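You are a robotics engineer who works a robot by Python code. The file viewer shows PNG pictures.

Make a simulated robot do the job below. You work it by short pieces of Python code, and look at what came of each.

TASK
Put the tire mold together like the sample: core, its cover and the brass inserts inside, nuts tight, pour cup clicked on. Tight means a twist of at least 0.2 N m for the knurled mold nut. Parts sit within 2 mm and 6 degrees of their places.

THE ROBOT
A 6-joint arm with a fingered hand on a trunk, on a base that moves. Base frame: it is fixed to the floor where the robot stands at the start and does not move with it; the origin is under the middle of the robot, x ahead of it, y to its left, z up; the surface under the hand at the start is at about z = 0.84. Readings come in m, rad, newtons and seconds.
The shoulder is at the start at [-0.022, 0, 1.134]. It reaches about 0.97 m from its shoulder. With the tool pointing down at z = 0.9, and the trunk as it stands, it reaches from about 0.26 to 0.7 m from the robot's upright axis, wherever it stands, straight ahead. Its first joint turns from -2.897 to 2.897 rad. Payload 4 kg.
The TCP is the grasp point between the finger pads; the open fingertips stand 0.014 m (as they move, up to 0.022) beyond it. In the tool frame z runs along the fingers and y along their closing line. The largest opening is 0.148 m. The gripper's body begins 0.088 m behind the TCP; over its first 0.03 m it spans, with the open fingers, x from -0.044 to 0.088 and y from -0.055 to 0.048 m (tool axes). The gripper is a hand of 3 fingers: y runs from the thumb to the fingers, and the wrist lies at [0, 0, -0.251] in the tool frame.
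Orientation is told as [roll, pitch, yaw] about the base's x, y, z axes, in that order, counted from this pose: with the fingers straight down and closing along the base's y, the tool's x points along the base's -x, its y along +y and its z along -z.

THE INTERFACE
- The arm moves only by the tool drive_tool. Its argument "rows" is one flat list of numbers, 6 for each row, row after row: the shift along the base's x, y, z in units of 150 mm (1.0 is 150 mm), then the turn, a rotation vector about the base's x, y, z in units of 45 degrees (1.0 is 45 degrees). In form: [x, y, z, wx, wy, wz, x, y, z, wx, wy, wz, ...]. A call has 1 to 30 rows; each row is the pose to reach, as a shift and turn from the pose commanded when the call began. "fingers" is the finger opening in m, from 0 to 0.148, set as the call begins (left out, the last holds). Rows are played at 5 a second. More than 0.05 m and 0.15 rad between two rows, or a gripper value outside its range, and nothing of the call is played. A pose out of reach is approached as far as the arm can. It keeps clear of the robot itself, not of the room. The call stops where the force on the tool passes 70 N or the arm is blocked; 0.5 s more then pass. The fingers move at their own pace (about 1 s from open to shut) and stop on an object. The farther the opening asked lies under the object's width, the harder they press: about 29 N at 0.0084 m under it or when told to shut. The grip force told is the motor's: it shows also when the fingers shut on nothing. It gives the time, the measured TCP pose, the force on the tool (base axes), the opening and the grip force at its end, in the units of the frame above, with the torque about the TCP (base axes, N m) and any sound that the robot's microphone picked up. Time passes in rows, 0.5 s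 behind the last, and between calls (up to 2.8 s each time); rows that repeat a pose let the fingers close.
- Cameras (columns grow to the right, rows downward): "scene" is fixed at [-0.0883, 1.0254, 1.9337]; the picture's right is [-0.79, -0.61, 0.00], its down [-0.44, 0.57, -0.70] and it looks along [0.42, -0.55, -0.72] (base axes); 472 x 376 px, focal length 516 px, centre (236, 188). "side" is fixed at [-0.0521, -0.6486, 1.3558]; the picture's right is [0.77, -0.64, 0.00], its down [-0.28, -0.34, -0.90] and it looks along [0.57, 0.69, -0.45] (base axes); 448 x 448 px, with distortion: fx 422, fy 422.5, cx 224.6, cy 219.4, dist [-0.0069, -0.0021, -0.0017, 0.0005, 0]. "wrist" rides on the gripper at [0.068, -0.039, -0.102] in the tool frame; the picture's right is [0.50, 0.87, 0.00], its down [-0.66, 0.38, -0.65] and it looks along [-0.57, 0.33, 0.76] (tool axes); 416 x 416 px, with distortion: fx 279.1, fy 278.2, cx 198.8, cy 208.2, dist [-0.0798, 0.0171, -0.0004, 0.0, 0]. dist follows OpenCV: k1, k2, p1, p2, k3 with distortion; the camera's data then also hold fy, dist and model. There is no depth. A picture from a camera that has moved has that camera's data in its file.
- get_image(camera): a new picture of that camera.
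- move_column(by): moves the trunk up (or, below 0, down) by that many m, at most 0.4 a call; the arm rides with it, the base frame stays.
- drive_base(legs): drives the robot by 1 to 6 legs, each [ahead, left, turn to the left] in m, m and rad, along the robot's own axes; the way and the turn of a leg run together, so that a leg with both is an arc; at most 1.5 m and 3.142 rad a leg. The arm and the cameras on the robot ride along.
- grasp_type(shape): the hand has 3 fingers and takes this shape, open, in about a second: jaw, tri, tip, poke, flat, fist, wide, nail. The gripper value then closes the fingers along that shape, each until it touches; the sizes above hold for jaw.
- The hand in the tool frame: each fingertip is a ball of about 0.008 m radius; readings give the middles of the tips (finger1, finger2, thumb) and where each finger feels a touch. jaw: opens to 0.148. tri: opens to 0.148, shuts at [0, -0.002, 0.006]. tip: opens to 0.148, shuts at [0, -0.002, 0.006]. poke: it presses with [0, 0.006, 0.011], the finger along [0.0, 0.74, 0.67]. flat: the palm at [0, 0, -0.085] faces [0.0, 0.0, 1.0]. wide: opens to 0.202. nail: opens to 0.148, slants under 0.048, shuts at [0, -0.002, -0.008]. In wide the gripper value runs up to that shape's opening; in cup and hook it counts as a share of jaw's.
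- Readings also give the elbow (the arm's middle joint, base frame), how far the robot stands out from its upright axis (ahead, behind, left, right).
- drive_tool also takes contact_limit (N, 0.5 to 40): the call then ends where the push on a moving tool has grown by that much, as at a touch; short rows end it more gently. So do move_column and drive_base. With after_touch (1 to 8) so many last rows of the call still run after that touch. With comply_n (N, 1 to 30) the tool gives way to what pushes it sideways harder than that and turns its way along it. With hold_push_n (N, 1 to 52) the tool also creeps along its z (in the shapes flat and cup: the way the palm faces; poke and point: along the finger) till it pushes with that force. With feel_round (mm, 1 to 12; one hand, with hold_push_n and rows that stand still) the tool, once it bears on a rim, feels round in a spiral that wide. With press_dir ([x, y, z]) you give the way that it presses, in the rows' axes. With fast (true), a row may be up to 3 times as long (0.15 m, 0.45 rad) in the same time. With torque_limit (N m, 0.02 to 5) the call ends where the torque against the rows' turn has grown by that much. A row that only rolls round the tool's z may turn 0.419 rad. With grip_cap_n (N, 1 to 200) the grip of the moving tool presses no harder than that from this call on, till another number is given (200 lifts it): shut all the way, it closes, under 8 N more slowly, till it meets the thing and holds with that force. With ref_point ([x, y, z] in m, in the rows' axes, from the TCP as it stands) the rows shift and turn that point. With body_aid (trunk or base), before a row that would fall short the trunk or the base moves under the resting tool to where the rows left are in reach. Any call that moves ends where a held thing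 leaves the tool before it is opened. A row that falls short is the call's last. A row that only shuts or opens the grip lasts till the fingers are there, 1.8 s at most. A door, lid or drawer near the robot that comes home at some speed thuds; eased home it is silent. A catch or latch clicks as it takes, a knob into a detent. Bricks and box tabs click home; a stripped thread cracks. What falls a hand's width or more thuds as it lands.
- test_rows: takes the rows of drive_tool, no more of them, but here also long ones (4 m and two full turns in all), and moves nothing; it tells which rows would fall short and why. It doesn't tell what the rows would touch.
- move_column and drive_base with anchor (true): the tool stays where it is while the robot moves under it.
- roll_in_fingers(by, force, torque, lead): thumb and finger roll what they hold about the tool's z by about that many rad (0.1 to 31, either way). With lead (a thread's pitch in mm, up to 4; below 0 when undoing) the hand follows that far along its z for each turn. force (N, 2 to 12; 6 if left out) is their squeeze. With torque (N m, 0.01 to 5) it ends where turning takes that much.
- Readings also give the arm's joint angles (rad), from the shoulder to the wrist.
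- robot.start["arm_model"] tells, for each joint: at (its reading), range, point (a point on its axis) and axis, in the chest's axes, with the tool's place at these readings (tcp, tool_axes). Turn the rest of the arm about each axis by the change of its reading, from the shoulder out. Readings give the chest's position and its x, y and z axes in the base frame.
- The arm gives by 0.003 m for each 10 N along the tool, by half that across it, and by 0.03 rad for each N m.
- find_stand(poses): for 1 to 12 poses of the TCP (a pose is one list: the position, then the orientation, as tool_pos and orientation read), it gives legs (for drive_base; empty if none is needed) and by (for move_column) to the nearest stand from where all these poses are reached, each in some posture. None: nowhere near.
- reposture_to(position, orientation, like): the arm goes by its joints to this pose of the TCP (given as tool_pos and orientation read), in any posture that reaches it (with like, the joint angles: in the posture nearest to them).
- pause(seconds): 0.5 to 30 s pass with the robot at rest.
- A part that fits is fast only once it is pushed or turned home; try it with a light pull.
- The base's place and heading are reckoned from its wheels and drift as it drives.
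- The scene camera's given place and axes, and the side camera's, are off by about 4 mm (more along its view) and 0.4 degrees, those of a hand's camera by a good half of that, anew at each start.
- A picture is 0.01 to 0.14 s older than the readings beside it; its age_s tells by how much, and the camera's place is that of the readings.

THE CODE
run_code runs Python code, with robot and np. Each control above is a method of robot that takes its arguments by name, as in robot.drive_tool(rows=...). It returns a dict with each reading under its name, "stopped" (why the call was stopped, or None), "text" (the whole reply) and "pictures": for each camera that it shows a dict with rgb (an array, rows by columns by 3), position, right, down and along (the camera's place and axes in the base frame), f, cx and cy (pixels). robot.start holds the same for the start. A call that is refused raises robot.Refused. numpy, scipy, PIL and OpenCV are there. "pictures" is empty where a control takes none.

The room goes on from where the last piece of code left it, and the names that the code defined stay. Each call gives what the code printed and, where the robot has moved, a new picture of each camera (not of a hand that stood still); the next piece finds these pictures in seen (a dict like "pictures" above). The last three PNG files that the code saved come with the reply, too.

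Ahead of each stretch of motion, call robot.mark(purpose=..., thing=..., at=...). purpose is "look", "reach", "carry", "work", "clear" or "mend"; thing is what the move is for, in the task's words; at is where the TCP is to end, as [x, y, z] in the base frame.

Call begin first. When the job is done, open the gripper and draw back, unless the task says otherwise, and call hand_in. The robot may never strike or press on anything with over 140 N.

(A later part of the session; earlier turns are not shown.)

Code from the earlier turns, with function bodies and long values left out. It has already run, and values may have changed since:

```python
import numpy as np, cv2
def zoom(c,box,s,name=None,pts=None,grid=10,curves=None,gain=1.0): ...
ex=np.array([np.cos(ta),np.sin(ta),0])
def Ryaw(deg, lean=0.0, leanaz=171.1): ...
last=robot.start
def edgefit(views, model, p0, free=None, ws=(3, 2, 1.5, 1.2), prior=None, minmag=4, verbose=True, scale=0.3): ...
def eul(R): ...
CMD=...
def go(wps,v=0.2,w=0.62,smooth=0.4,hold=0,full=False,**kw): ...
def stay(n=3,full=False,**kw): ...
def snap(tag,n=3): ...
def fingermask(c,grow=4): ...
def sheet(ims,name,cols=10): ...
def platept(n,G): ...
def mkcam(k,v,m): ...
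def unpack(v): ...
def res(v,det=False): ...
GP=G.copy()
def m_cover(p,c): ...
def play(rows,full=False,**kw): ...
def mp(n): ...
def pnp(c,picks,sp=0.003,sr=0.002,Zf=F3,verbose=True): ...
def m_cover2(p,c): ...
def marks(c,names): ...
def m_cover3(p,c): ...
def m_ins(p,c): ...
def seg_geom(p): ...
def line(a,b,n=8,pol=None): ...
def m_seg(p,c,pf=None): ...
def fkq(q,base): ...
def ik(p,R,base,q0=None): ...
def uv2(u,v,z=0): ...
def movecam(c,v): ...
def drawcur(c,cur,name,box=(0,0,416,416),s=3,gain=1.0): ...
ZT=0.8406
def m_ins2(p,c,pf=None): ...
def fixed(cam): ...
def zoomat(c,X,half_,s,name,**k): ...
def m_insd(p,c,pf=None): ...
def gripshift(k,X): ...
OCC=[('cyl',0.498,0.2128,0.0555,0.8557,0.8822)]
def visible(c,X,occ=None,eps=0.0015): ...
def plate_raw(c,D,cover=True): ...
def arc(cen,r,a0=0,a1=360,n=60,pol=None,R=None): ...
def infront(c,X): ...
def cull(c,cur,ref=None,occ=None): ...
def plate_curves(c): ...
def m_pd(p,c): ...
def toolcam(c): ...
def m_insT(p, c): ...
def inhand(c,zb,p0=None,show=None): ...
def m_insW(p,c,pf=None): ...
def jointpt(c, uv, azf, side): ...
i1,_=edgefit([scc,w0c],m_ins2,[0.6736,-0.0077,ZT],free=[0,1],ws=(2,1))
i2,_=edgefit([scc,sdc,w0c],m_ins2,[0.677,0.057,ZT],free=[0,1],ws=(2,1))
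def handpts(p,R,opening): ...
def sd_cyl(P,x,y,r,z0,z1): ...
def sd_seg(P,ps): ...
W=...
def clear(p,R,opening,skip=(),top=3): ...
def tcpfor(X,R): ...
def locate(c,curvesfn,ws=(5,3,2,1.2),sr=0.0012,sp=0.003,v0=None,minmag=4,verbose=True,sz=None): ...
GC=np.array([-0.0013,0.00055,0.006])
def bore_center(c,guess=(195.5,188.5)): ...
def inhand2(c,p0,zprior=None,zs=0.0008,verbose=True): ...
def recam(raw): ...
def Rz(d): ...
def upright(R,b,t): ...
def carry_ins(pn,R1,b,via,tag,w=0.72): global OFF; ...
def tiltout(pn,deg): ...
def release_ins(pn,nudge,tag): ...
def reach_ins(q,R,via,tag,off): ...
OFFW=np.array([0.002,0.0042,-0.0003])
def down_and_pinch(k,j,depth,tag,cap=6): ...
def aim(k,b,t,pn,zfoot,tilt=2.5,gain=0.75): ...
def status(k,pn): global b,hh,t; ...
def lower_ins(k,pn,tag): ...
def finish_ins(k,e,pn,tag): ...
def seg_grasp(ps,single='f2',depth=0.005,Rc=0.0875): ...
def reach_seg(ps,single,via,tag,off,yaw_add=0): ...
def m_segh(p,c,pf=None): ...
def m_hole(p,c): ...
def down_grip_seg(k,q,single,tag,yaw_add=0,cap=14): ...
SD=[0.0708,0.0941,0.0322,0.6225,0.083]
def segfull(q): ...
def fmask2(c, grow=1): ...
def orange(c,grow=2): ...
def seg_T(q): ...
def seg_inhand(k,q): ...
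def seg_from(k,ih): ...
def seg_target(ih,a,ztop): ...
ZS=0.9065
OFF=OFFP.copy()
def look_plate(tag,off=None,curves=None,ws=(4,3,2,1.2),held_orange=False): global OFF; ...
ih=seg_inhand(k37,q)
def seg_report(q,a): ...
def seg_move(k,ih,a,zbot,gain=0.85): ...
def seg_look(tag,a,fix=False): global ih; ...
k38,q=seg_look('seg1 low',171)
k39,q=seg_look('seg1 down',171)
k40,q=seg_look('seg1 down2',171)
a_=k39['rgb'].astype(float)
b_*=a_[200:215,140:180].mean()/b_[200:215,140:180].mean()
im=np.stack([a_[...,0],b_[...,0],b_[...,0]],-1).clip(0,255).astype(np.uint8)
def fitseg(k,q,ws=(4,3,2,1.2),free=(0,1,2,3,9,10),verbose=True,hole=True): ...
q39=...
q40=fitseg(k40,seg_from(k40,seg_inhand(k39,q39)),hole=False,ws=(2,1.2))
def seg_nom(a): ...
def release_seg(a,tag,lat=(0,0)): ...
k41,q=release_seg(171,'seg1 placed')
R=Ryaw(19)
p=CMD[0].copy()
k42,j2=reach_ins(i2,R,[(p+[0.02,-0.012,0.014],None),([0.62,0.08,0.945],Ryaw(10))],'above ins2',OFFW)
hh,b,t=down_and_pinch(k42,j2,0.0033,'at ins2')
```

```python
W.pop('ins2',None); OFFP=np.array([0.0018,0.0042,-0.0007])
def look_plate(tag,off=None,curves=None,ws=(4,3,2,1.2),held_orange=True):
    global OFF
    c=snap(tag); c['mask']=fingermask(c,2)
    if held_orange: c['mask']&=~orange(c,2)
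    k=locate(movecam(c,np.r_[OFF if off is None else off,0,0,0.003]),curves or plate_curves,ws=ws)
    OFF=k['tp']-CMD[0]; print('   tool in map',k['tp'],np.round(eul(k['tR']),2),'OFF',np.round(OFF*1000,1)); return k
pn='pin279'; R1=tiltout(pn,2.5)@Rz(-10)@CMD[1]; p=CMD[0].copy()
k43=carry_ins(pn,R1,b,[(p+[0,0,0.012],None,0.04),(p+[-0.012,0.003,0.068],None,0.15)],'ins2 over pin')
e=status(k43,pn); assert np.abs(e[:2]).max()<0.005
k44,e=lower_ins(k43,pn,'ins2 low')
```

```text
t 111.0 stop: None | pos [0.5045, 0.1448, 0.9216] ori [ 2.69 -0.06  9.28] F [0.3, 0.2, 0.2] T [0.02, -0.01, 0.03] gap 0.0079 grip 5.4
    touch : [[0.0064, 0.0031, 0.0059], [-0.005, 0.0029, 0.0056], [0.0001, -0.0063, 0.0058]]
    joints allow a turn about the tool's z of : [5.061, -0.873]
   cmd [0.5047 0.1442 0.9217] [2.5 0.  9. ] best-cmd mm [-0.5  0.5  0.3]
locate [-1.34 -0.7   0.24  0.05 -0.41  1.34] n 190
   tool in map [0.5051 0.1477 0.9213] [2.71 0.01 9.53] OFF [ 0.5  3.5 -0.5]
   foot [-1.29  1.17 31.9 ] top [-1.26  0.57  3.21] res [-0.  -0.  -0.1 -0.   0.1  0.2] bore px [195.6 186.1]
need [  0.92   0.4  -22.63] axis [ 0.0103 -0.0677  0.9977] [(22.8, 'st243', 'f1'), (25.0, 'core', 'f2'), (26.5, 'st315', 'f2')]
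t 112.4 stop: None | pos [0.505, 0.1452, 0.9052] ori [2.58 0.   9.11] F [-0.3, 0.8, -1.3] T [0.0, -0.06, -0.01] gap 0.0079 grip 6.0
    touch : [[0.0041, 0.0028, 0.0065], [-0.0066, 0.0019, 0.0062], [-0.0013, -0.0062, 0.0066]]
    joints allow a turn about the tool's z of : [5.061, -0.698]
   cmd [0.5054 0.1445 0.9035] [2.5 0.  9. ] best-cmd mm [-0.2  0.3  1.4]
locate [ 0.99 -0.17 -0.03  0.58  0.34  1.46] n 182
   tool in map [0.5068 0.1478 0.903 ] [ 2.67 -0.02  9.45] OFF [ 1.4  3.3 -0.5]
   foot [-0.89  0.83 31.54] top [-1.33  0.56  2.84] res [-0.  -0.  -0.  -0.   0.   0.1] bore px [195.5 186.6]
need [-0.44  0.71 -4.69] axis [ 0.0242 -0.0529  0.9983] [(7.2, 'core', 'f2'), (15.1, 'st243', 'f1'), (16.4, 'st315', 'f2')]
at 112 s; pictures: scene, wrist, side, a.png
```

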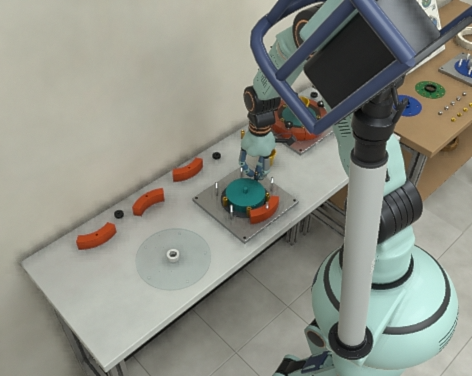

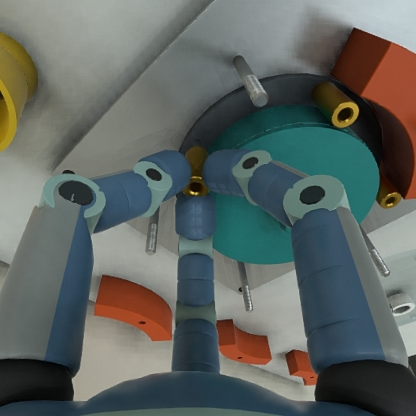

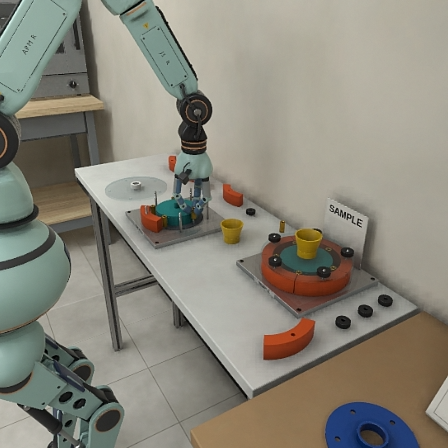

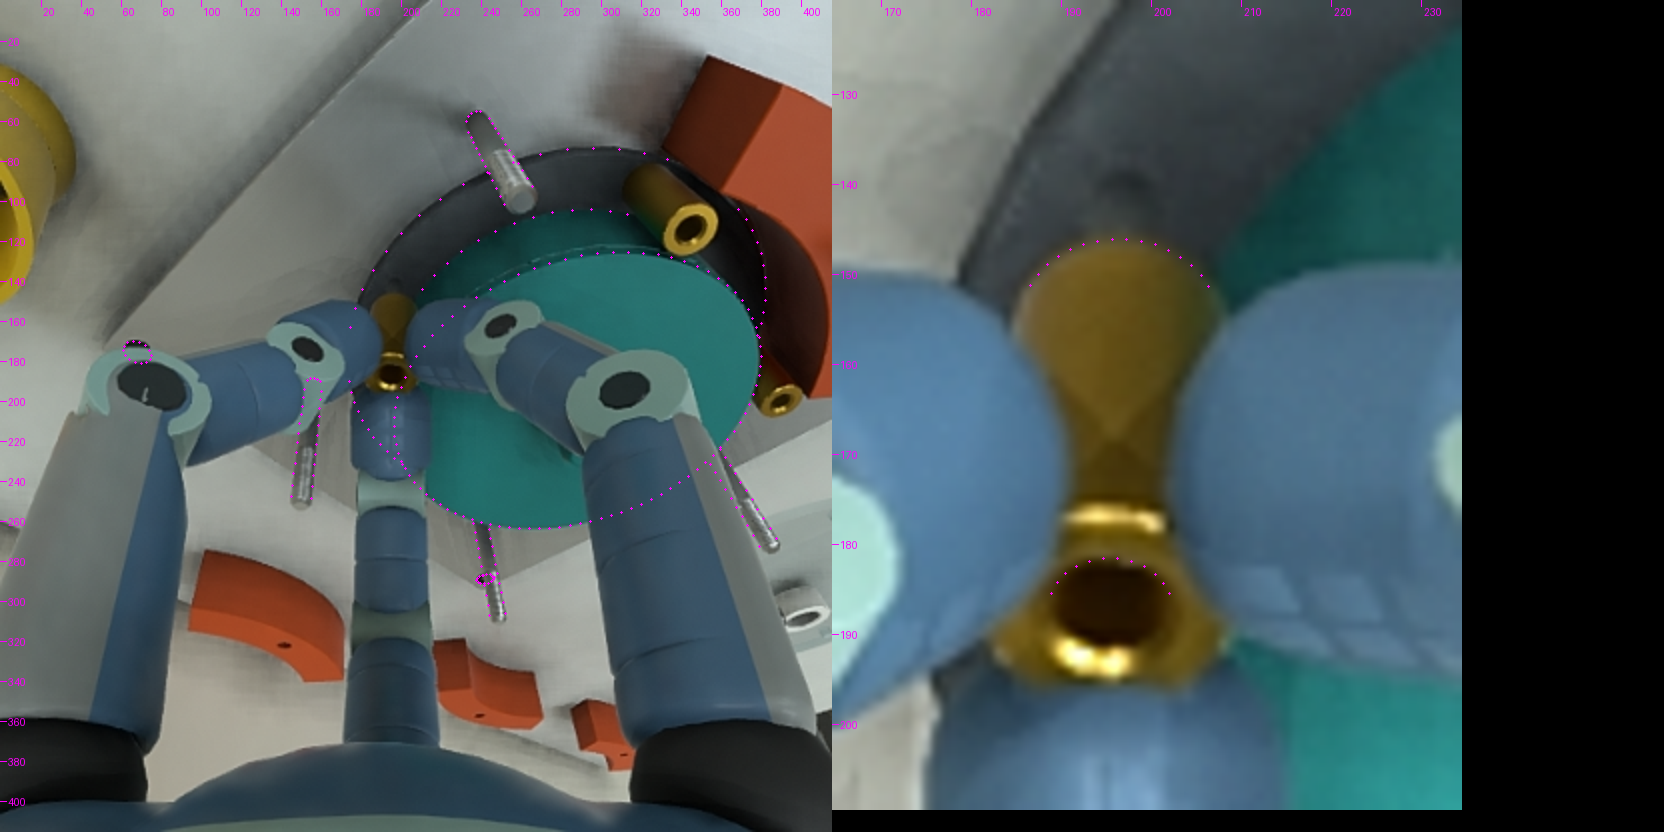

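```python
k45=finish_ins(k44,e,pn,'ins2 on pin')
qs=fitseg(k45,seg_nom(171),hole=False,ws=(3,2,1.2),free=(0,1,2,3)); seg_report(qs,171)
```

```text
t 113.8 stop: None | pos [0.5059, 0.1451, 0.8954] ori [2.75 0.06 9.28] F [0.4, -0.3, -0.3] T [0.01, 0.04, 0.06] gap 0.0078 grip 5.2
    touch : [[0.0062, 0.0032, 0.0058], [-0.0067, 0.0017, 0.0061], [0.0001, -0.0054, 0.0056]]
    joints allow a turn about the tool's z of : [5.061, -0.698]
   cmd [0.5051 0.1449 0.8948] [2.5 0.  9. ] best-cmd mm [ 0.6 -0.   0.8]
locate [ 0.32 -0.44 -0.1   0.18  0.44  0.12] n 174
   tool in map [0.5069 0.1478 0.8942] [2.77 0.06 9.43] OFF [ 1.8  2.9 -0.6]
   foot [-0.83  1.25 31.76] top [-1.28  0.61  3.08] res [-0.  -0.  -0.1 -0.   0.2  0.3] bore px [195.7 186.3]
need [-0.32  0.26  4.3 ] axis [ 0.0283 -0.067   0.9974] [(-0.6, 'core', 'f2'), (12.9, 'st243', 'f1'), (14.1, 'st315', 'f2')]
t 115.2 stop: None | pos [0.5057, 0.1452, 0.8958] ori [2.75 0.   9.11] F [-0.5, -0.1, 0.2] T [-0.01, 0.01, -0.03] gap 0.0149 grip 0.0
    mean force : [0.38, -0.49, 0.2]
    joints allow a turn about the tool's z of : [5.061, -0.698]
   cmd [0.5049 0.1451 0.8955] [2.5 0.  9. ] best-cmd mm [ 0.8 -0.1  0.6]
locate [-0.01  0.06 -0.69 -0.15 -0.52 -0.41] n 164
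   tool in map [0.5067 0.148  0.8942] [ 2.71 -0.06  9.34] OFF [ 1.8  3.  -1.3]
fit [0.4145 0.2244 2.991  0.8884 0.0708 0.0941 0.0322 0.6225 0.083  0.     0.    ] n 35 med 0.165 sd mm [0.07 0.28 1.55 0.41]
   top hole-stud [-0.59 -1.7 ] bottom hole-stud [-0.59 -1.7 ] bottom z 0.8562 tilt [0. 0.] yaw err 0.36
at 115 s; pictures: scene, wrist, side, a.png
```

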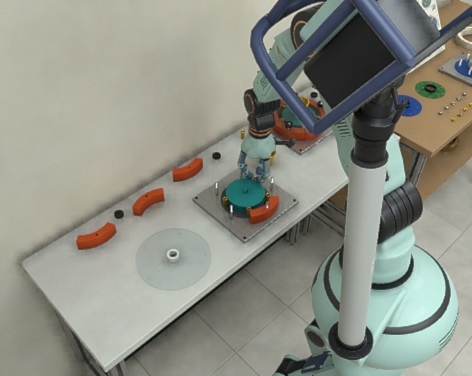

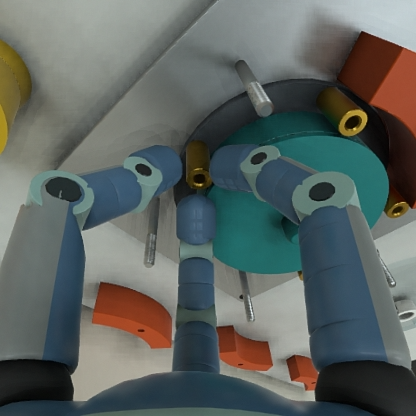

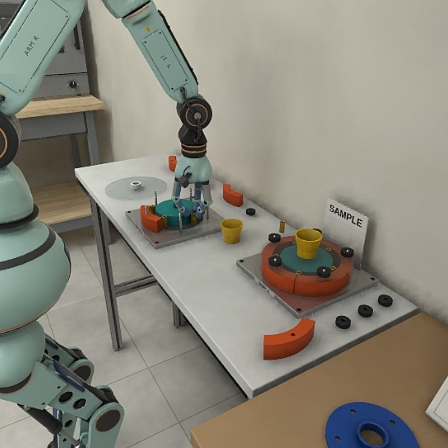

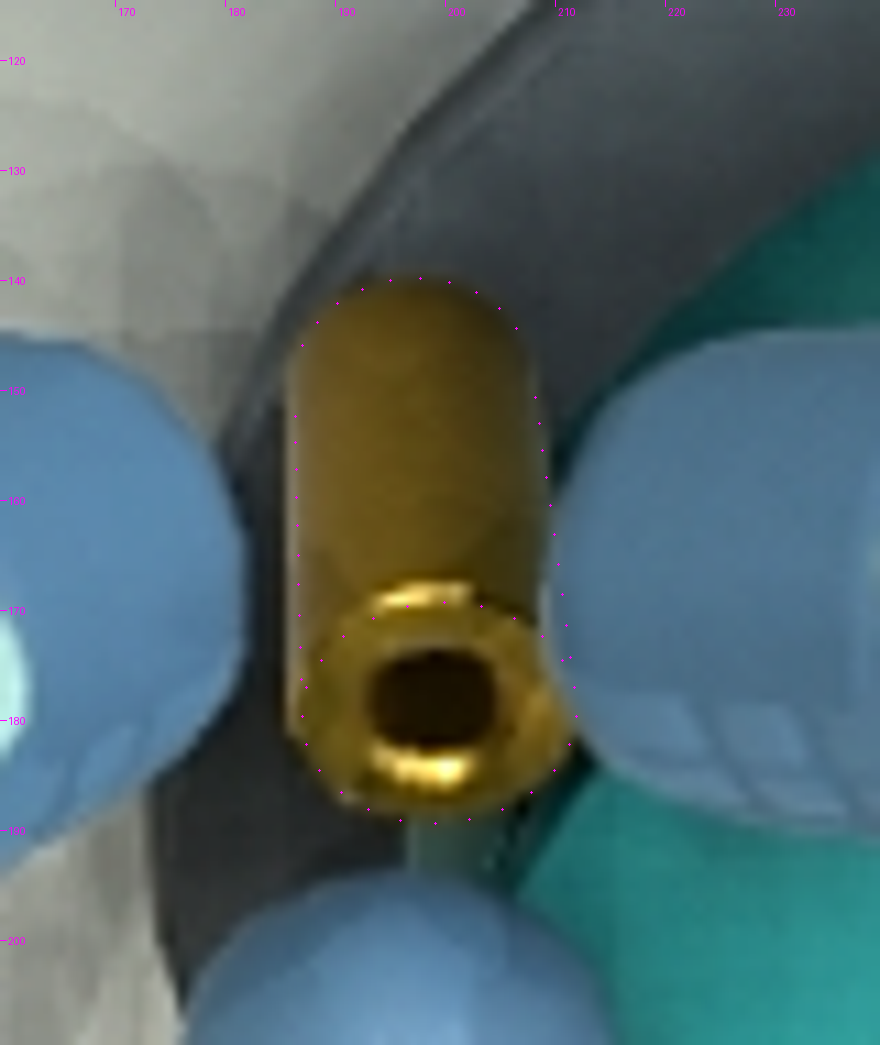

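```python
def fitseg_multi(ks,q,free=(0,1,2,3,9,10),ws=(3,2,1.2)):
    vs=[]
    for k in ks: k2=dict(k); k2['mask']=(fmask2(k) if 'tp' in k else np.ones(k['rgb'].shape[:2],bool))&orange(k,3); vs.append(k2)
    return edgefit(vs,m_seg,segfull(q),free=list(free),ws=ws,minmag=2)[0]
qs=fitseg_multi([k41,k43,k44,k45],seg_nom(171)); seg_report(qs,171)
R=Ryaw(-99,2.5); print(clear(tcpfor([i1[0],i1[1],ZT+0.0255],R),R,0.021,skip=('ins1','table')))
p=CMD[0].copy()
k46,j1=reach_ins(i1,R,[(p+[0,0,0.012],None,0.08),(p+[0.003,-0.003,0.048],None,0.15),([0.61,0.04,0.95],Ryaw(-70,2))],'above ins1',np.array([0.0018,0.0028,-0.0003]))
assert np.abs(gripshift(k46,[j1[0],j1[1],ZT])[:2]).max()<0.004
hh,b,t=down_and_pinch(k46,j1,0.0035,'at ins1')
```

```text
fit [ 0.4138  0.2265  2.9747  0.8849  0.0708  0.0941  0.0322  0.6225  0.083  -0.0075 -0.0128] n 222 med 0.289 sd mm [0.03 0.05 0.79 0.06 1.2  1.6 ]
   top hole-stud [-1.3   0.34] bottom hole-stud [-0.89  0.1 ] bottom z 0.8527 tilt [-0.43 -0.73] yaw err -0.57
[(7.6, 'wall', 'body'), (55.9, 'cup', 'th'), (62.5, 'sample', 'f2')]
t 119.8 stop: None | pos [0.6703, -0.0101, 0.9001] ori [  2.18   0.06 -98.89] F [-0.2, 0.0, 0.0] T [0.03, 0.0, 0.0] gap 0.0198 grip 0.0
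    joints allow a turn about the tool's z of : [3.316, -2.618]
   cmd [ 0.6703 -0.0083  0.8981] [  2.5   0.  -99. ] best-cmd mm [ 0.6 -1.9  1.7]
fit [ 0.6713 -0.0072  0.8406] n 54 med 0.177 sd mm [0.04 0.05]
shift [-0.0014 -0.0003 -0.026 ] tips [[0.0156, 0.0087, 0.0065], [-0.0159, 0.009, 0.0062], [0.0003, -0.0176, 0.0058]]
t 121.2 stop: None | pos [0.6663, -0.0098, 0.872] ori [  2.12  -0.11 -99.01] F [0.2, 0.5, -0.8] T [0.03, -0.01, -0.01] gap 0.0198 grip 0.1
    joints allow a turn about the tool's z of : [3.316, -2.618]
   cmd [ 0.6691 -0.0086  0.8721] [  2.5   0.  -99. ] best-cmd mm [-1.6 -1.   0.4]
fit [ 0.6723 -0.0081  0.8406] n 49 med 0.194 sd mm [0.04 0.05]
left [ 0.87 -0.9  -0.  ] bore [196.6294 188.6357]
t 123.0 stop: None | pos [0.6689, -0.0097, 0.8729] ori [  2.12  -0.17 -98.84] F [-1.2, -0.9, 0.3] T [0.02, 0.0, -0.02] gap 0.0067 grip 6.1
    mean force : [-0.03, 0.01, -0.01]
    touch : [[0.0049, 0.006, 0.005], [-0.0063, 0.0042, 0.0061], [-0.0013, -0.0047, 0.0064]]
    joints allow a turn about the tool's z of : [3.316, -2.618]
   cmd [ 0.6697 -0.0092  0.8721] [  2.5   0.  -99. ] best-cmd mm [-0.3 -0.6  1.6]
foot in tool [-0.0015 -0.0001  0.0312]
   foot [-0.26  1.36 30.79] top [-1.05  1.18  2.1 ] res [-0.1 -0.  -0.6 -0.   0.9  1.6] bore px [197.1 187.7]
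at 123 s; pictures: scene, wrist, side, a.png
```

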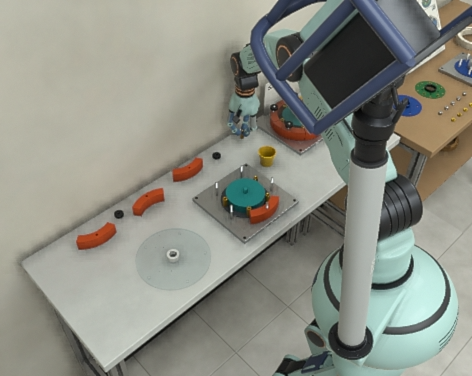

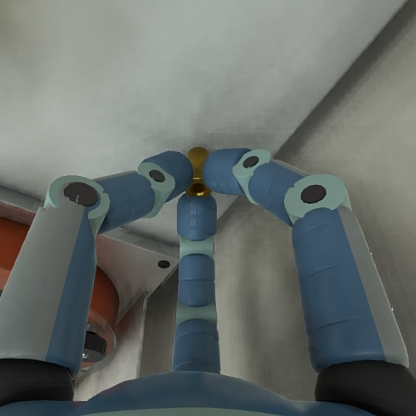

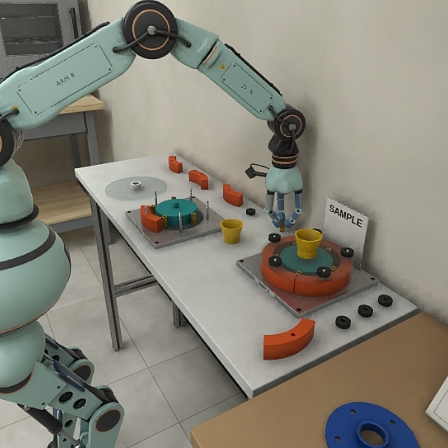

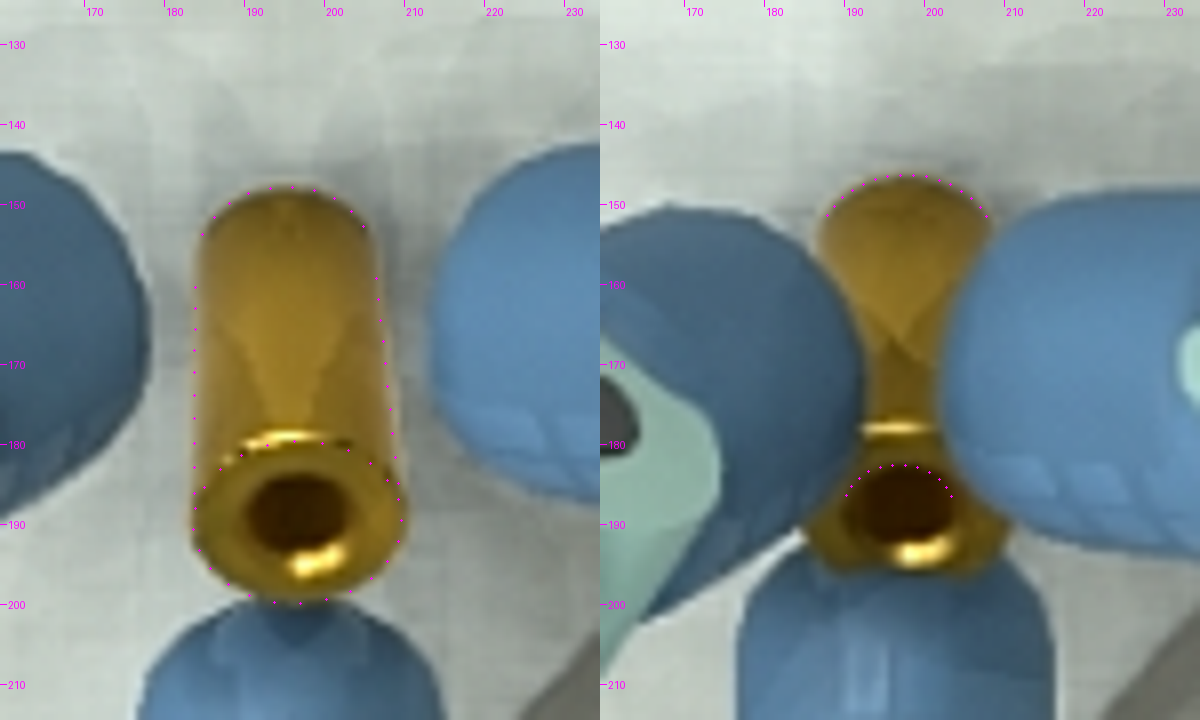

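```python
W.pop('ins1',None); pn='pin351'; R1=tiltout(pn,2.0)@Ryaw(-159); p=CMD[0].copy()
k47=carry_ins(pn,R1,b,[(p+[0,0,0.012],None,0.04),(p+[-0.02,0.01,0.068],None,0.15),([0.60,0.08,0.95],Ryaw(-120))],'ins1 over pin')
e=status(k47,pn); assert np.abs(e[:2]).max()<0.005
k48,e=lower_ins(k47,pn,'ins1 low')
```

```text
t 126.8 stop: None | pos [0.5585, 0.2007, 0.9212] ori [  -1.26   -1.89 -158.88] F [0.5, 1.1, -1.1] T [-0.03, -0.02, 0.02] gap 0.0061 grip 6.2
    touch : [[0.005, 0.0052, 0.0058], [-0.006, 0.0029, 0.0062], [-0.0009, -0.0054, 0.0057]]
    joints allow a turn about the tool's z of : [1.92, -4.014]
   cmd [0.5582 0.2003 0.921 ] [  -1.     -1.73 -158.98] best-cmd mm [0.3 0.4 0.3]
locate [ 1.2   1.63  0.5   0.03 -0.39  0.65] n 153
   tool in map [0.5613 0.2062 0.9208] [  -1.19   -1.86 -158.62] OFF [ 3.   5.8 -0.2]
   foot [-0.85  0.99 30.63] top [-0.83  1.38  1.93] res [-0.1  0.  -0.7  0.   1.2  1.9] bore px [197.7 187.7]
need [ -0.43  -1.83 -23.35] axis [ 0.0433 -0.0198  0.9989] [(22.5, 'st27', 'th'), (24.3, 'core', 'f2'), (27.1, 'st315', 'f2')]
t 128.6 stop: None | pos [0.5577, 0.2001, 0.9016] ori [  -1.26   -1.89 -158.88] F [0.2, -0.5, -0.6] T [0.01, -0.02, -0.02] gap 0.0061 grip 5.8
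    touch : [[0.005, 0.005, 0.0061], [-0.0072, 0.0023, 0.0057], [-0.0019, -0.005, 0.0059]]
    joints allow a turn about the tool's z of : [1.92, -4.014]
   cmd [0.5579 0.199  0.902 ] [  -1.     -1.73 -158.98] best-cmd mm [-0.   0.6 -0.2]
locate [ 0.44 -0.65 -0.32  0.26 -0.47  1.3 ] n 140
   tool in map [0.5614 0.2042 0.9015] [  -1.2    -1.91 -158.57] OFF [ 3.4  5.2 -0.5]
   foot [-0.58  0.73 29.85] top [-1.    1.27  1.16] res [-0.1  0.  -0.6  0.   0.9  1.6] bore px [197.3 188.8]
need [-0.71 -0.15 -4.83] axis [ 0.0317 -0.0304  0.999 ] [(5.4, 'core', 'f2'), (15.2, 'st27', 'th'), (16.7, 'st315', 'f2')]
at 129 s; pictures: scene, wrist, side, a.png
```

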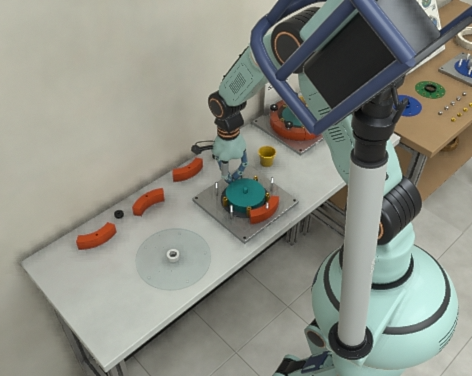

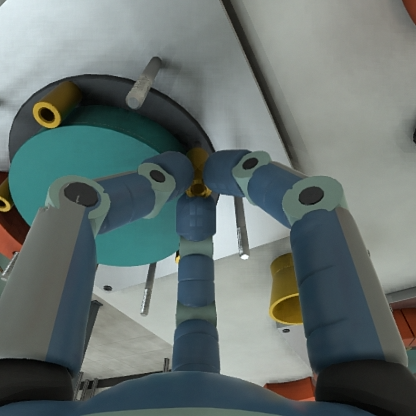

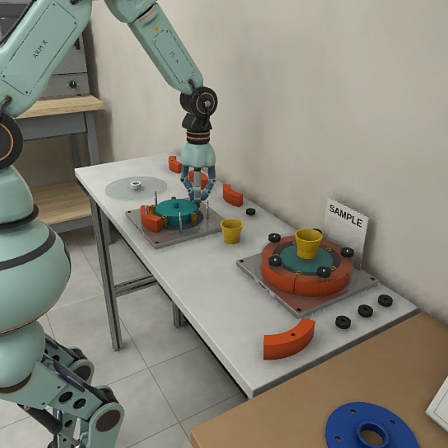

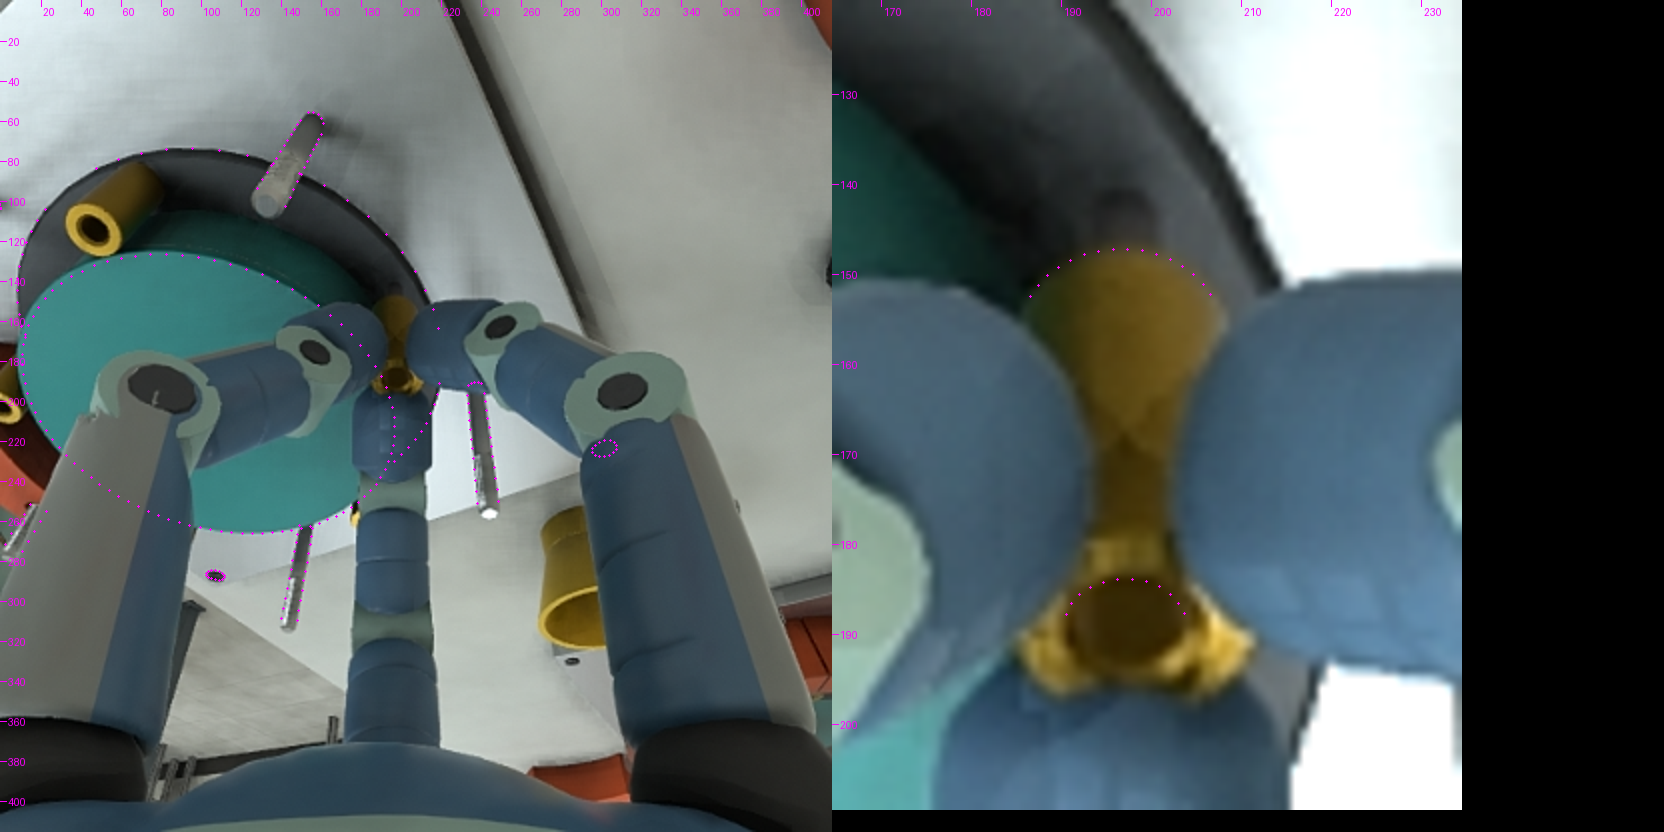

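```python
k49=finish_ins(k48,np.array([-0.0005,0.0001,-0.0043]),pn,'ins1 on pin')
```

```text
t 130.2 stop: stopped in row 5: the force on the tool changed by as much as was asked; the commanded pose now lies on the row's line, as far along as the tool got | pos [0.5564, 0.1983, 0.8982] ori [  -1.26   -1.89 -158.88] F [-0.4, -1.2, 0.5] T [-0.03, -0.03, -0.01] gap 0.0066 grip 6.2
    touch : [[0.0053, 0.0049, 0.0053], [-0.006, 0.0037, 0.0074], [-0.0015, -0.005, 0.0058]]
    joints allow a turn about the tool's z of : [1.92, -4.014]
    stopped in row 5 : the force on the tool changed by as much as was asked; the commanded pose now lies on the row's line, as far along as the tool got
   cmd [0.5576 0.199  0.8979] [  -1.     -1.73 -158.98] best-cmd mm [-0.2 -0.4  0.3]
locate [ 0.02 -0.02 -0.08  0.06 -0.54  0.76] n 139
   tool in map [0.5611 0.2042 0.8973] [  -1.24   -1.88 -158.57] OFF [ 3.5  5.2 -0.6]
   foot [-0.56  1.06 30.24] top [-0.97  1.28  1.54] res [-0.1  0.  -0.6  0.   1.   1.7] bore px [197.3 188.3]
need [-0.55  0.1  -0.25] axis [ 0.0282 -0.0203  0.9994] [(1.3, 'core', 'f2'), (14.6, 'st27', 'th'), (15.8, 'st315', 'f2')]
t 131.5 stop: None | pos [0.5581, 0.1985, 0.8978] ori [  -1.26   -1.89 -158.88] F [-0.3, -0.3, 0.8] T [0.0, 0.05, -0.01] gap 0.0156 grip 0.1
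    mean force : [-0.12, 0.1, 0.16]
    joints allow a turn about the tool's z of : [1.92, -4.014]
   cmd [0.5573 0.1991 0.8986] [  -1.     -1.73 -158.98] best-cmd mm [ 0.7 -0.4 -0.1]
locate [-0.08 -0.3  -0.01  0.17 -0.4   0.82] n 149
   tool in map [0.5607 0.2039 0.898 ] [  -1.21   -1.86 -158.57] OFF [ 3.4  4.9 -0.6]
at 132 s; pictures: scene, wrist, side, a.png
```

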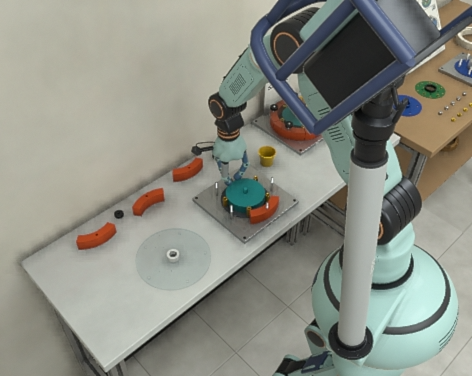

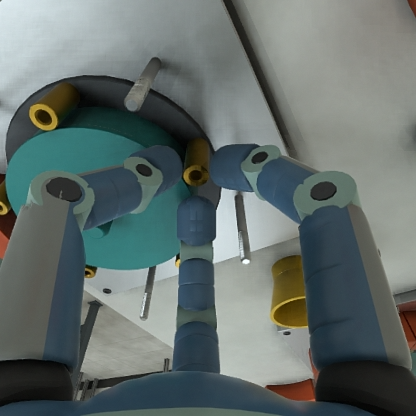

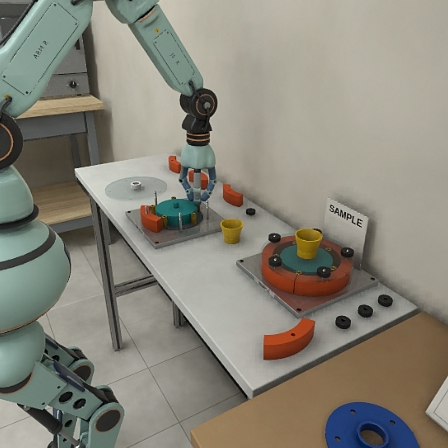

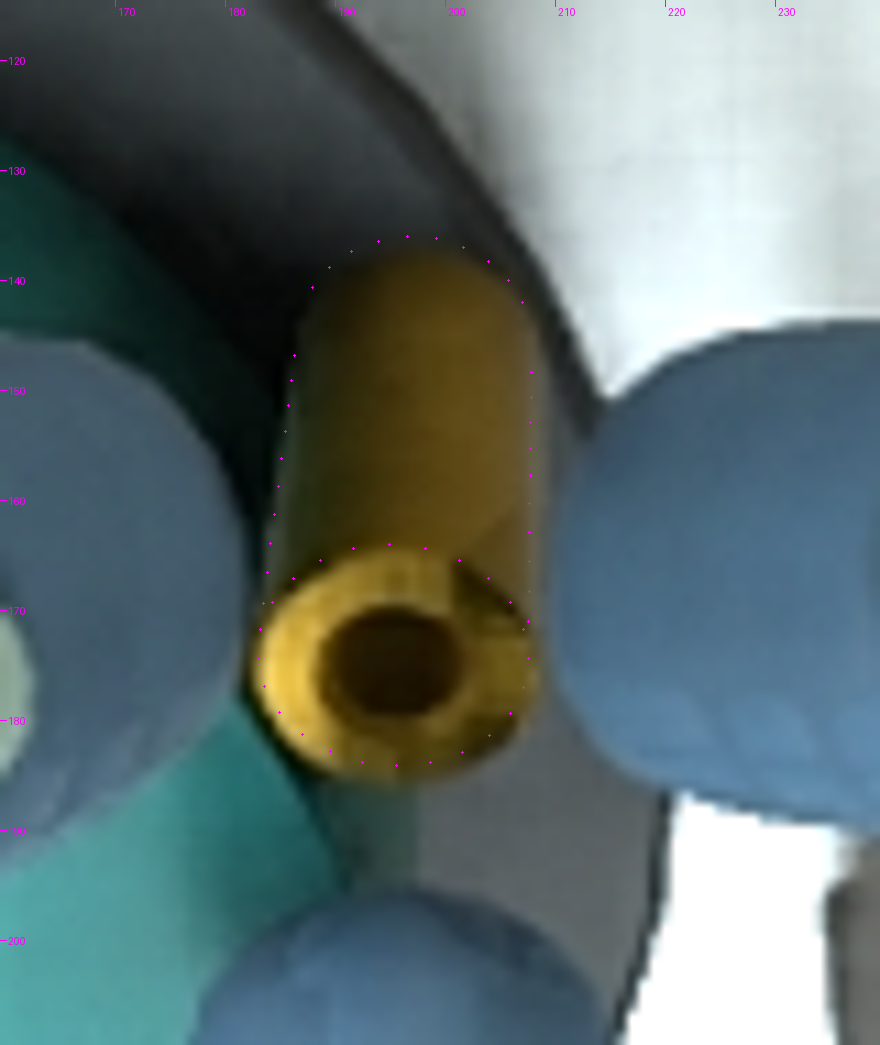

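```python
print('in-hand hole',ih[0], 'gc',GC)
def seg_grasp(ps,single='f2',depth=0.005,Rc=0.0903):
    o,R=seg_geom(ps); th=np.rad2deg(ps[2]); X=o+R@np.array([Rc,0,0]); X[2]=ZT+0.0323-depth
    yaw=th+180-{'f2':30,'f1':150,'th':270}[single]; yaw=(yaw+180)%360-180
    return X,yaw
def reach_seg(ps,single,via,tag,off,yaw_add=0,opening=0.049):
    X,yaw=seg_grasp(ps,single); R=Ryaw(yaw+yaw_add); g=X-R@GC-off
    print(round(yaw,1),clear(X-R@GC,R,opening,top=4))
    robot.mark(purpose='reach',thing='mold segment',at=list(g)); tg=g+[0,0,0.03]
    go(via+[(tg-0.008*ex+[0,0,0.022],R),(tg,None,0.05)],fingers=opening,smooth=0.6,w=0.72)
    c=snap(tag); c['mask']=fingermask(c,2); k=movecam(c,np.r_[off,0,0,0])
    q=fitseg(k,ps,free=[0,1,2,3],ws=(7,5,3,2,1.2)); drawcur(k,m_segh(q,k),'a.png'); return k,q
ps2=segfull(np.r_[0.6938,0.2295,2.8886,ZT+0.0322]); W['seg2']=('seg',ps2)
p=CMD[0].copy()
k50,q2=reach_seg(ps2,'f2',[(p+[0,0,0.012],None,0.08),(p+[0.003,0,0.045],Ryaw(-150),0.15),([0.63,0.22,0.95],Ryaw(-80))],'above seg2',np.array([0.002,0.004,-0.0004]))
```

```text
in-hand hole [-0.0049  0.0079 -0.0011] gc [-0.0013  0.0006  0.006 ]
-44.5 [(3.6, 'seg2', 'f2'), (10.9, 'wall', 'f2'), (19.3, 'table', 'f1'), (55.6, 'seg3', 'f1')]
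t 135.9 stop: None | pos [0.6839, 0.2278, 0.9038] ori [ -0.17   0.23 -44.35] F [0.4, -0.5, -0.1] T [-0.03, -0.01, 0.02] gap 0.0488 grip 0.0
    joints allow a turn about the tool's z of : [3.84, -2.094]
   cmd [0.6834 0.2278 0.9043] [  0.    0.  -44.5] best-cmd mm [ 0.5 -0.2 -0.1]
fit [0.6949 0.2288 2.8918 0.8739 0.0708 0.0941 0.0322 0.6225 0.083  0.     0.    ] n 85 med 0.114 sd mm [0.1  0.04 1.45 0.14]
at 136 s; pictures: scene, wrist, side, a.png
```

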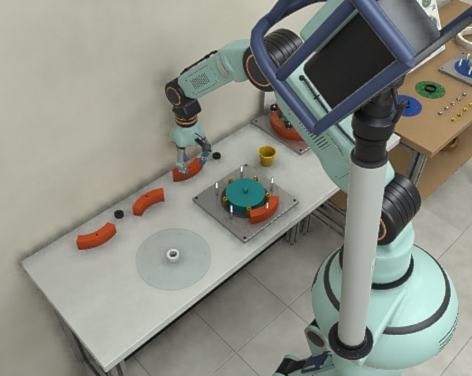

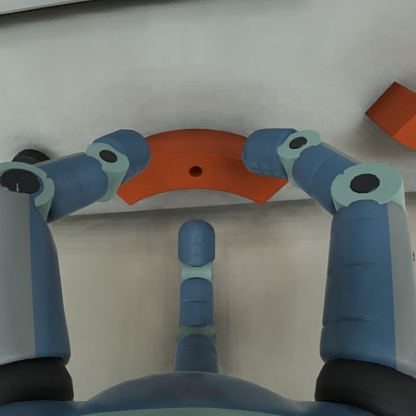

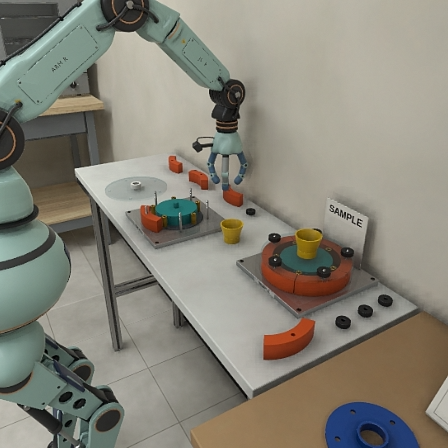

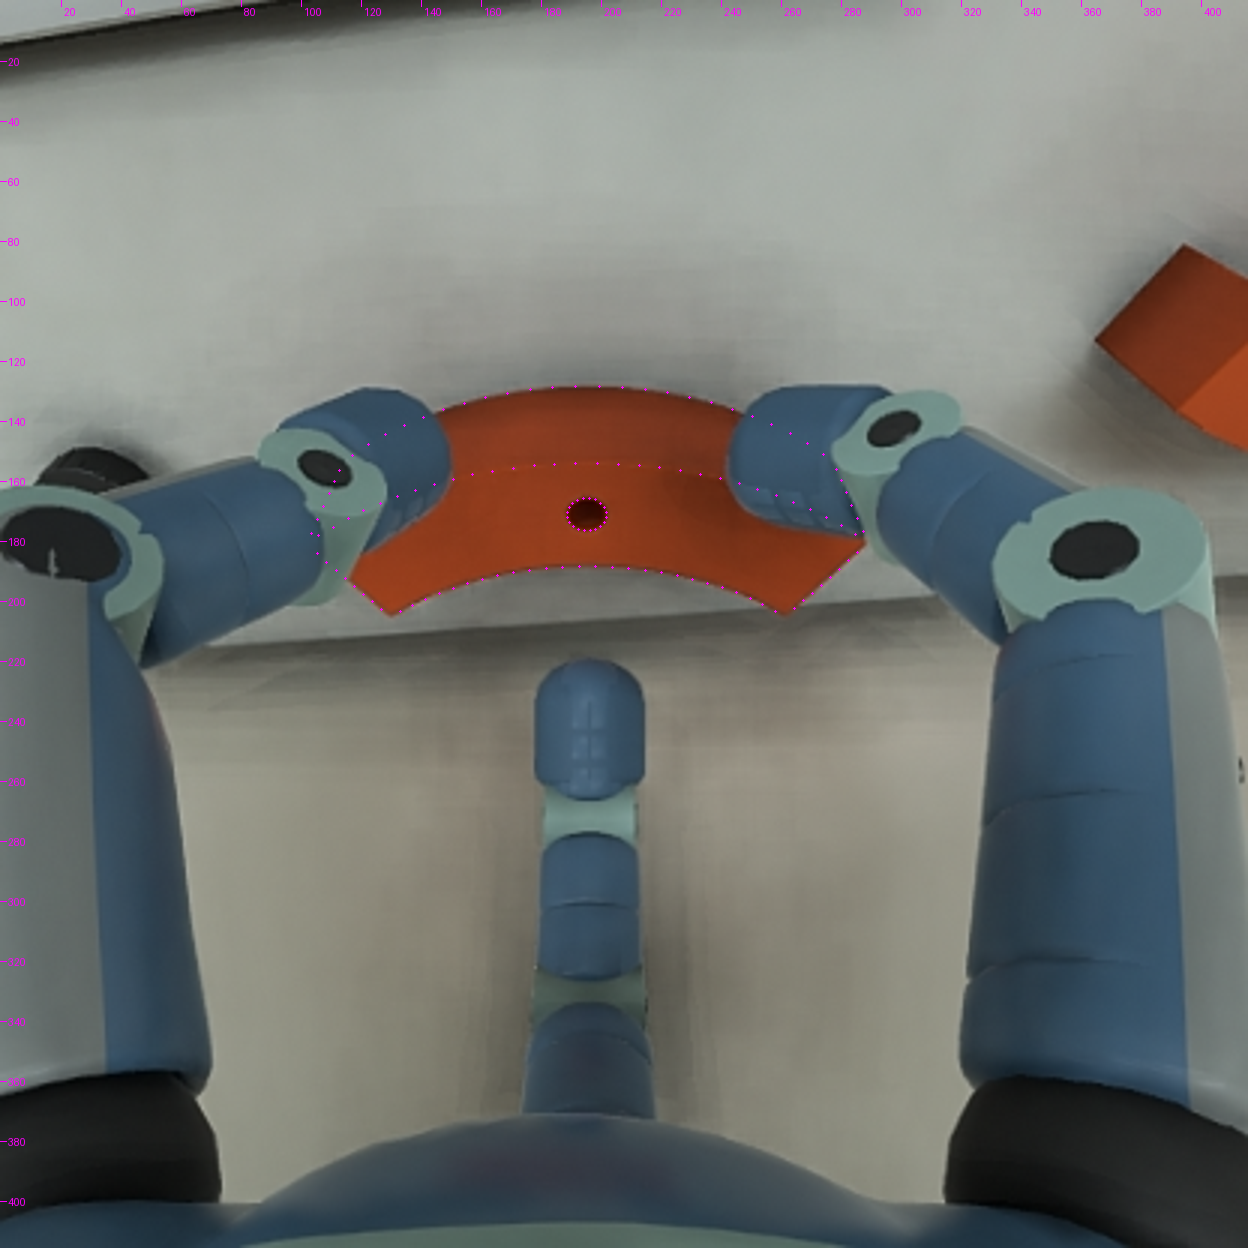

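```python
def down_grip_seg(k,q,single,tag,yaw_add=0,cap=8):
    off=k['tp']-CMD[0]; q=q.copy(); X,yaw=seg_grasp(q,single); X[2]=q[3]-0.0055
    dyaw=(yaw+yaw_add-eul(k['tR'])[2]+180)%360-180; R=Rz(dyaw)@CMD[1]; d=X-(k['tp']+Rz(dyaw)@k['tR']@GC); print('shift',np.round(d*1000,1),round(dyaw,2))
    assert np.abs(d[:2]).max()<0.008
    go([(CMD[0]+[d[0],d[1],-0.012],R,0.05),(CMD[0]+d,None,0.04)],smooth=0.4)
    stay(6,fingers=0.015,grip_cap_n=cap); print(last['fingertips'])
    c=snap(tag); c['mask']=fingermask(c,2); k2=movecam(c,np.r_[off,0,0,0])
    q2=fitseg(k2,q,free=[0,1,2,3],ws=(6,4,2)); q2=fitseg(k2,q2,ws=(4,3,2,1.2)); print('moved',np.round((q2-q)[[0,1,3]]*1000,1),'yaw/tilt',np.round(np.rad2deg((q2-q)[[2,9,10]]),2))
    drawcur(k2,m_segh(q2,k2),'a.png',box=(60,90,340,280),s=4,gain=1.3); return k2,q2
k51,q2g=down_grip_seg(k50,q2,'f2','seg2 gripped')
```

```text
shift [  1.2  -0.7 -29.5] 0.02
t 137.5 stop: None | pos [0.6856, 0.2262, 0.8746] ori [ -0.17   0.23 -44.35] F [-0.7, -1.0, 0.0] T [-0.02, 0.0, 0.01] gap 0.0488 grip 0.0
    joints allow a turn about the tool's z of : [3.84, -2.094]
   cmd [0.6846 0.2272 0.8748] [  0.     0.   -44.48] best-cmd mm [ 0.8 -0.5 -0.3]
t 139.6 stop: None | pos [0.6855, 0.2262, 0.8747] ori [ -0.17   0.23 -44.35] F [0.7, -0.7, 0.1] T [-0.04, 0.02, -0.04] gap 0.0247 grip 7.4
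    mean force : [0.05, -0.01, -0.04]
    touch : [[0.01, 0.0103, 0.0054], [-0.0162, 0.0096, 0.0057], [-0.0042, -0.0128, 0.005]]
    joints allow a turn about the tool's z of : [3.84, -2.094]
   cmd [0.6846 0.2272 0.8748] [  0.     0.   -44.48] best-cmd mm [ 0.5 -0.2 -0.2]
[[0.015, 0.0074, 0.0042], [-0.0198, 0.0127, 0.0056], [-0.0003, -0.017, 0.005]]
fit [0.6956 0.2295 2.9308 0.8737 0.0708 0.0941 0.0322 0.6225 0.083  0.     0.    ] n 59 med 0.225 sd mm [0.23 0.09 3.15 0.23]
fit [0.6945 0.2297 2.9264 0.8752 0.0708 0.0941 0.0322 0.6225 0.083  0.0102 0.035 ] n 64 med 0.096 sd mm [0.11 0.05 2.55 0.14 2.24 2.47]
moved [-0.5  0.9  1.3] yaw/tilt [1.99 0.58 2.  ]
at 140 s; pictures: scene, wrist, side, a.png
```

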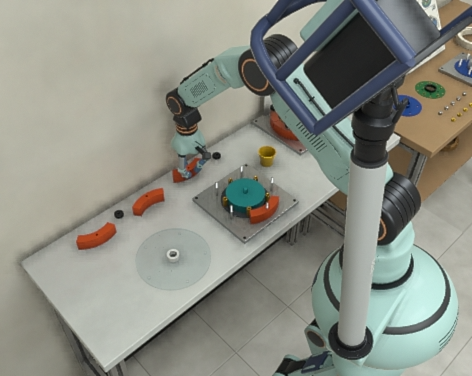

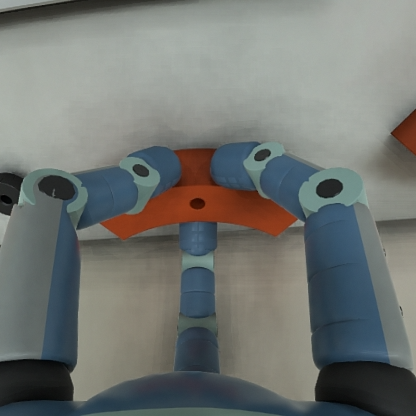

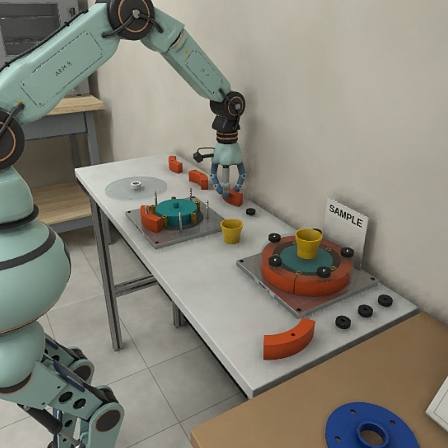

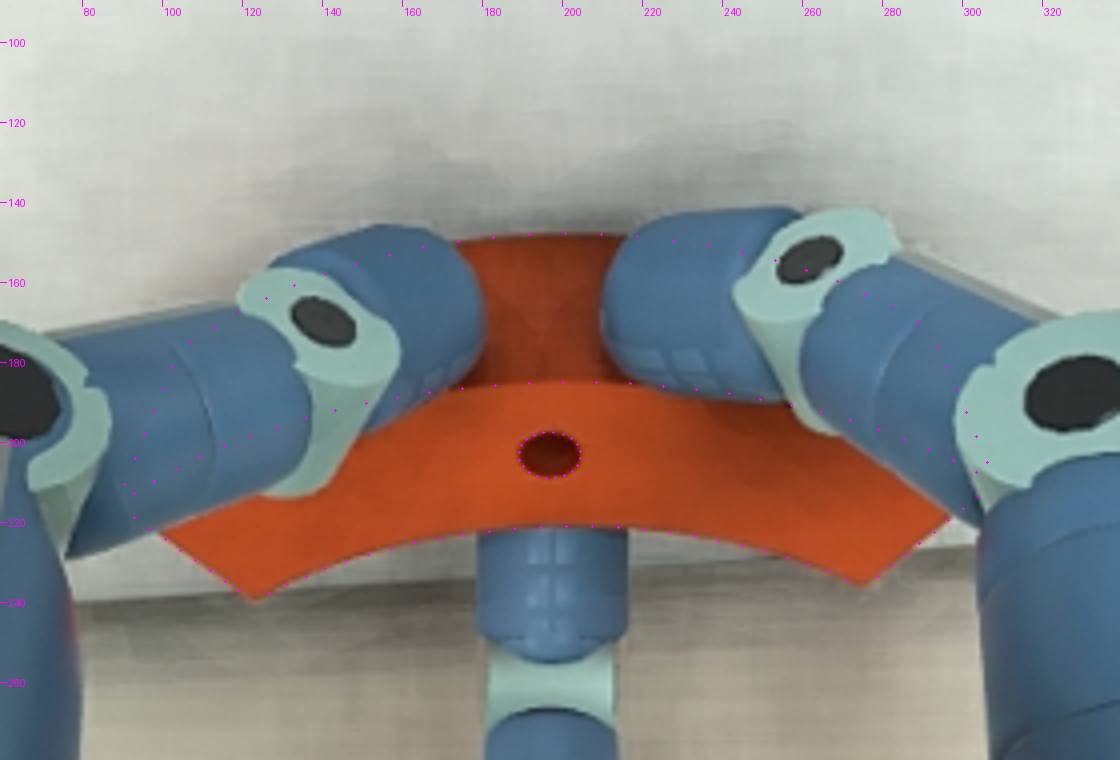

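```python
def offp(R):
    # map minus command, with the small part that turns with the hand
    return np.array([0.0022,0.0043,-0.0007])+R@np.array([0.0011,-0.0005,0])*[1,1,0]
def carry_seg(k,q,a,via,tag):
    global ih,OFF
    ih=seg_inhand(k,q); tp,Rt=seg_target(ih,a,ZS+0.006+0.0322); Rc=Rz(-0.25)@Rt; tg=tp-offp(Rt)
    robot.mark(purpose='carry',thing='mold segment',at=list(tg+[0,0,-0.06]))
    go(via(Rc)+[(tg+[0,0,0.015],Rc),(tg,None,0.025)],smooth=0.6,w=0.72)
    OFF=offp(Rt); k=look_plate(tag,ws=(6,4,2,1.2)); q=fitseg(k,seg_from(k,ih),ws=(5,3,2,1.2)); ih=seg_inhand(k,q); seg_report(q,a)
    drawcur(k,plate_curves(k)+m_segh(q,k),'a.png'); return k,q
W.pop('seg2'); p=CMD[0].copy(); Rp=CMD[1].copy()
k52,q=carry_seg(k51,q2g,99,lambda Rc:[(p+[0,0,0.012],None,0.04),(p+[-0.02,0.003,0.078],None,0.15),([0.61,0.26,0.96],Rz(-20)@Rp)],'seg2 over stud')
```

```text
t 143.8 stop: None | pos [0.4792, 0.2983, 0.9485] ori [   0.63   -1.38 -112.93] F [-0.6, 0.6, 9.6] T [-0.03, 0.02, 0.0] gap 0.0227 grip 7.5
    touch : [[0.008, 0.0086, 0.0127], [-0.0165, 0.0078, 0.0075], [-0.004, -0.0126, 0.0124]]
    joints allow a turn about the tool's z of : [2.443, -3.491]
   cmd [0.4803 0.2974 0.9443] [   0.75   -1.66 -113.2 ] best-cmd mm [-0.1  0.5  4.5]
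locate [ 0.02 -0.    3.95 -0.02 -0.05  0.16] n 170
   tool in map [0.4825 0.3029 0.9475] [   0.64   -1.39 -112.72] OFF [2.2 5.5 3.2]
fit [ 0.4812  0.2969  1.8007  0.9499  0.0708  0.0941  0.0322  0.6225  0.083   0.0011 -0.0781] n 20 med 0.16 sd mm [0.11 0.36 4.68 0.42 8.43 4.4 ]
   top hole-stud [-2.79  1.84] bottom hole-stud [-0.27  1.88] bottom z 0.9178 tilt [ 0.06 -4.48] yaw err 4.16
at 144 s; pictures: scene, wrist, side, a.png
```

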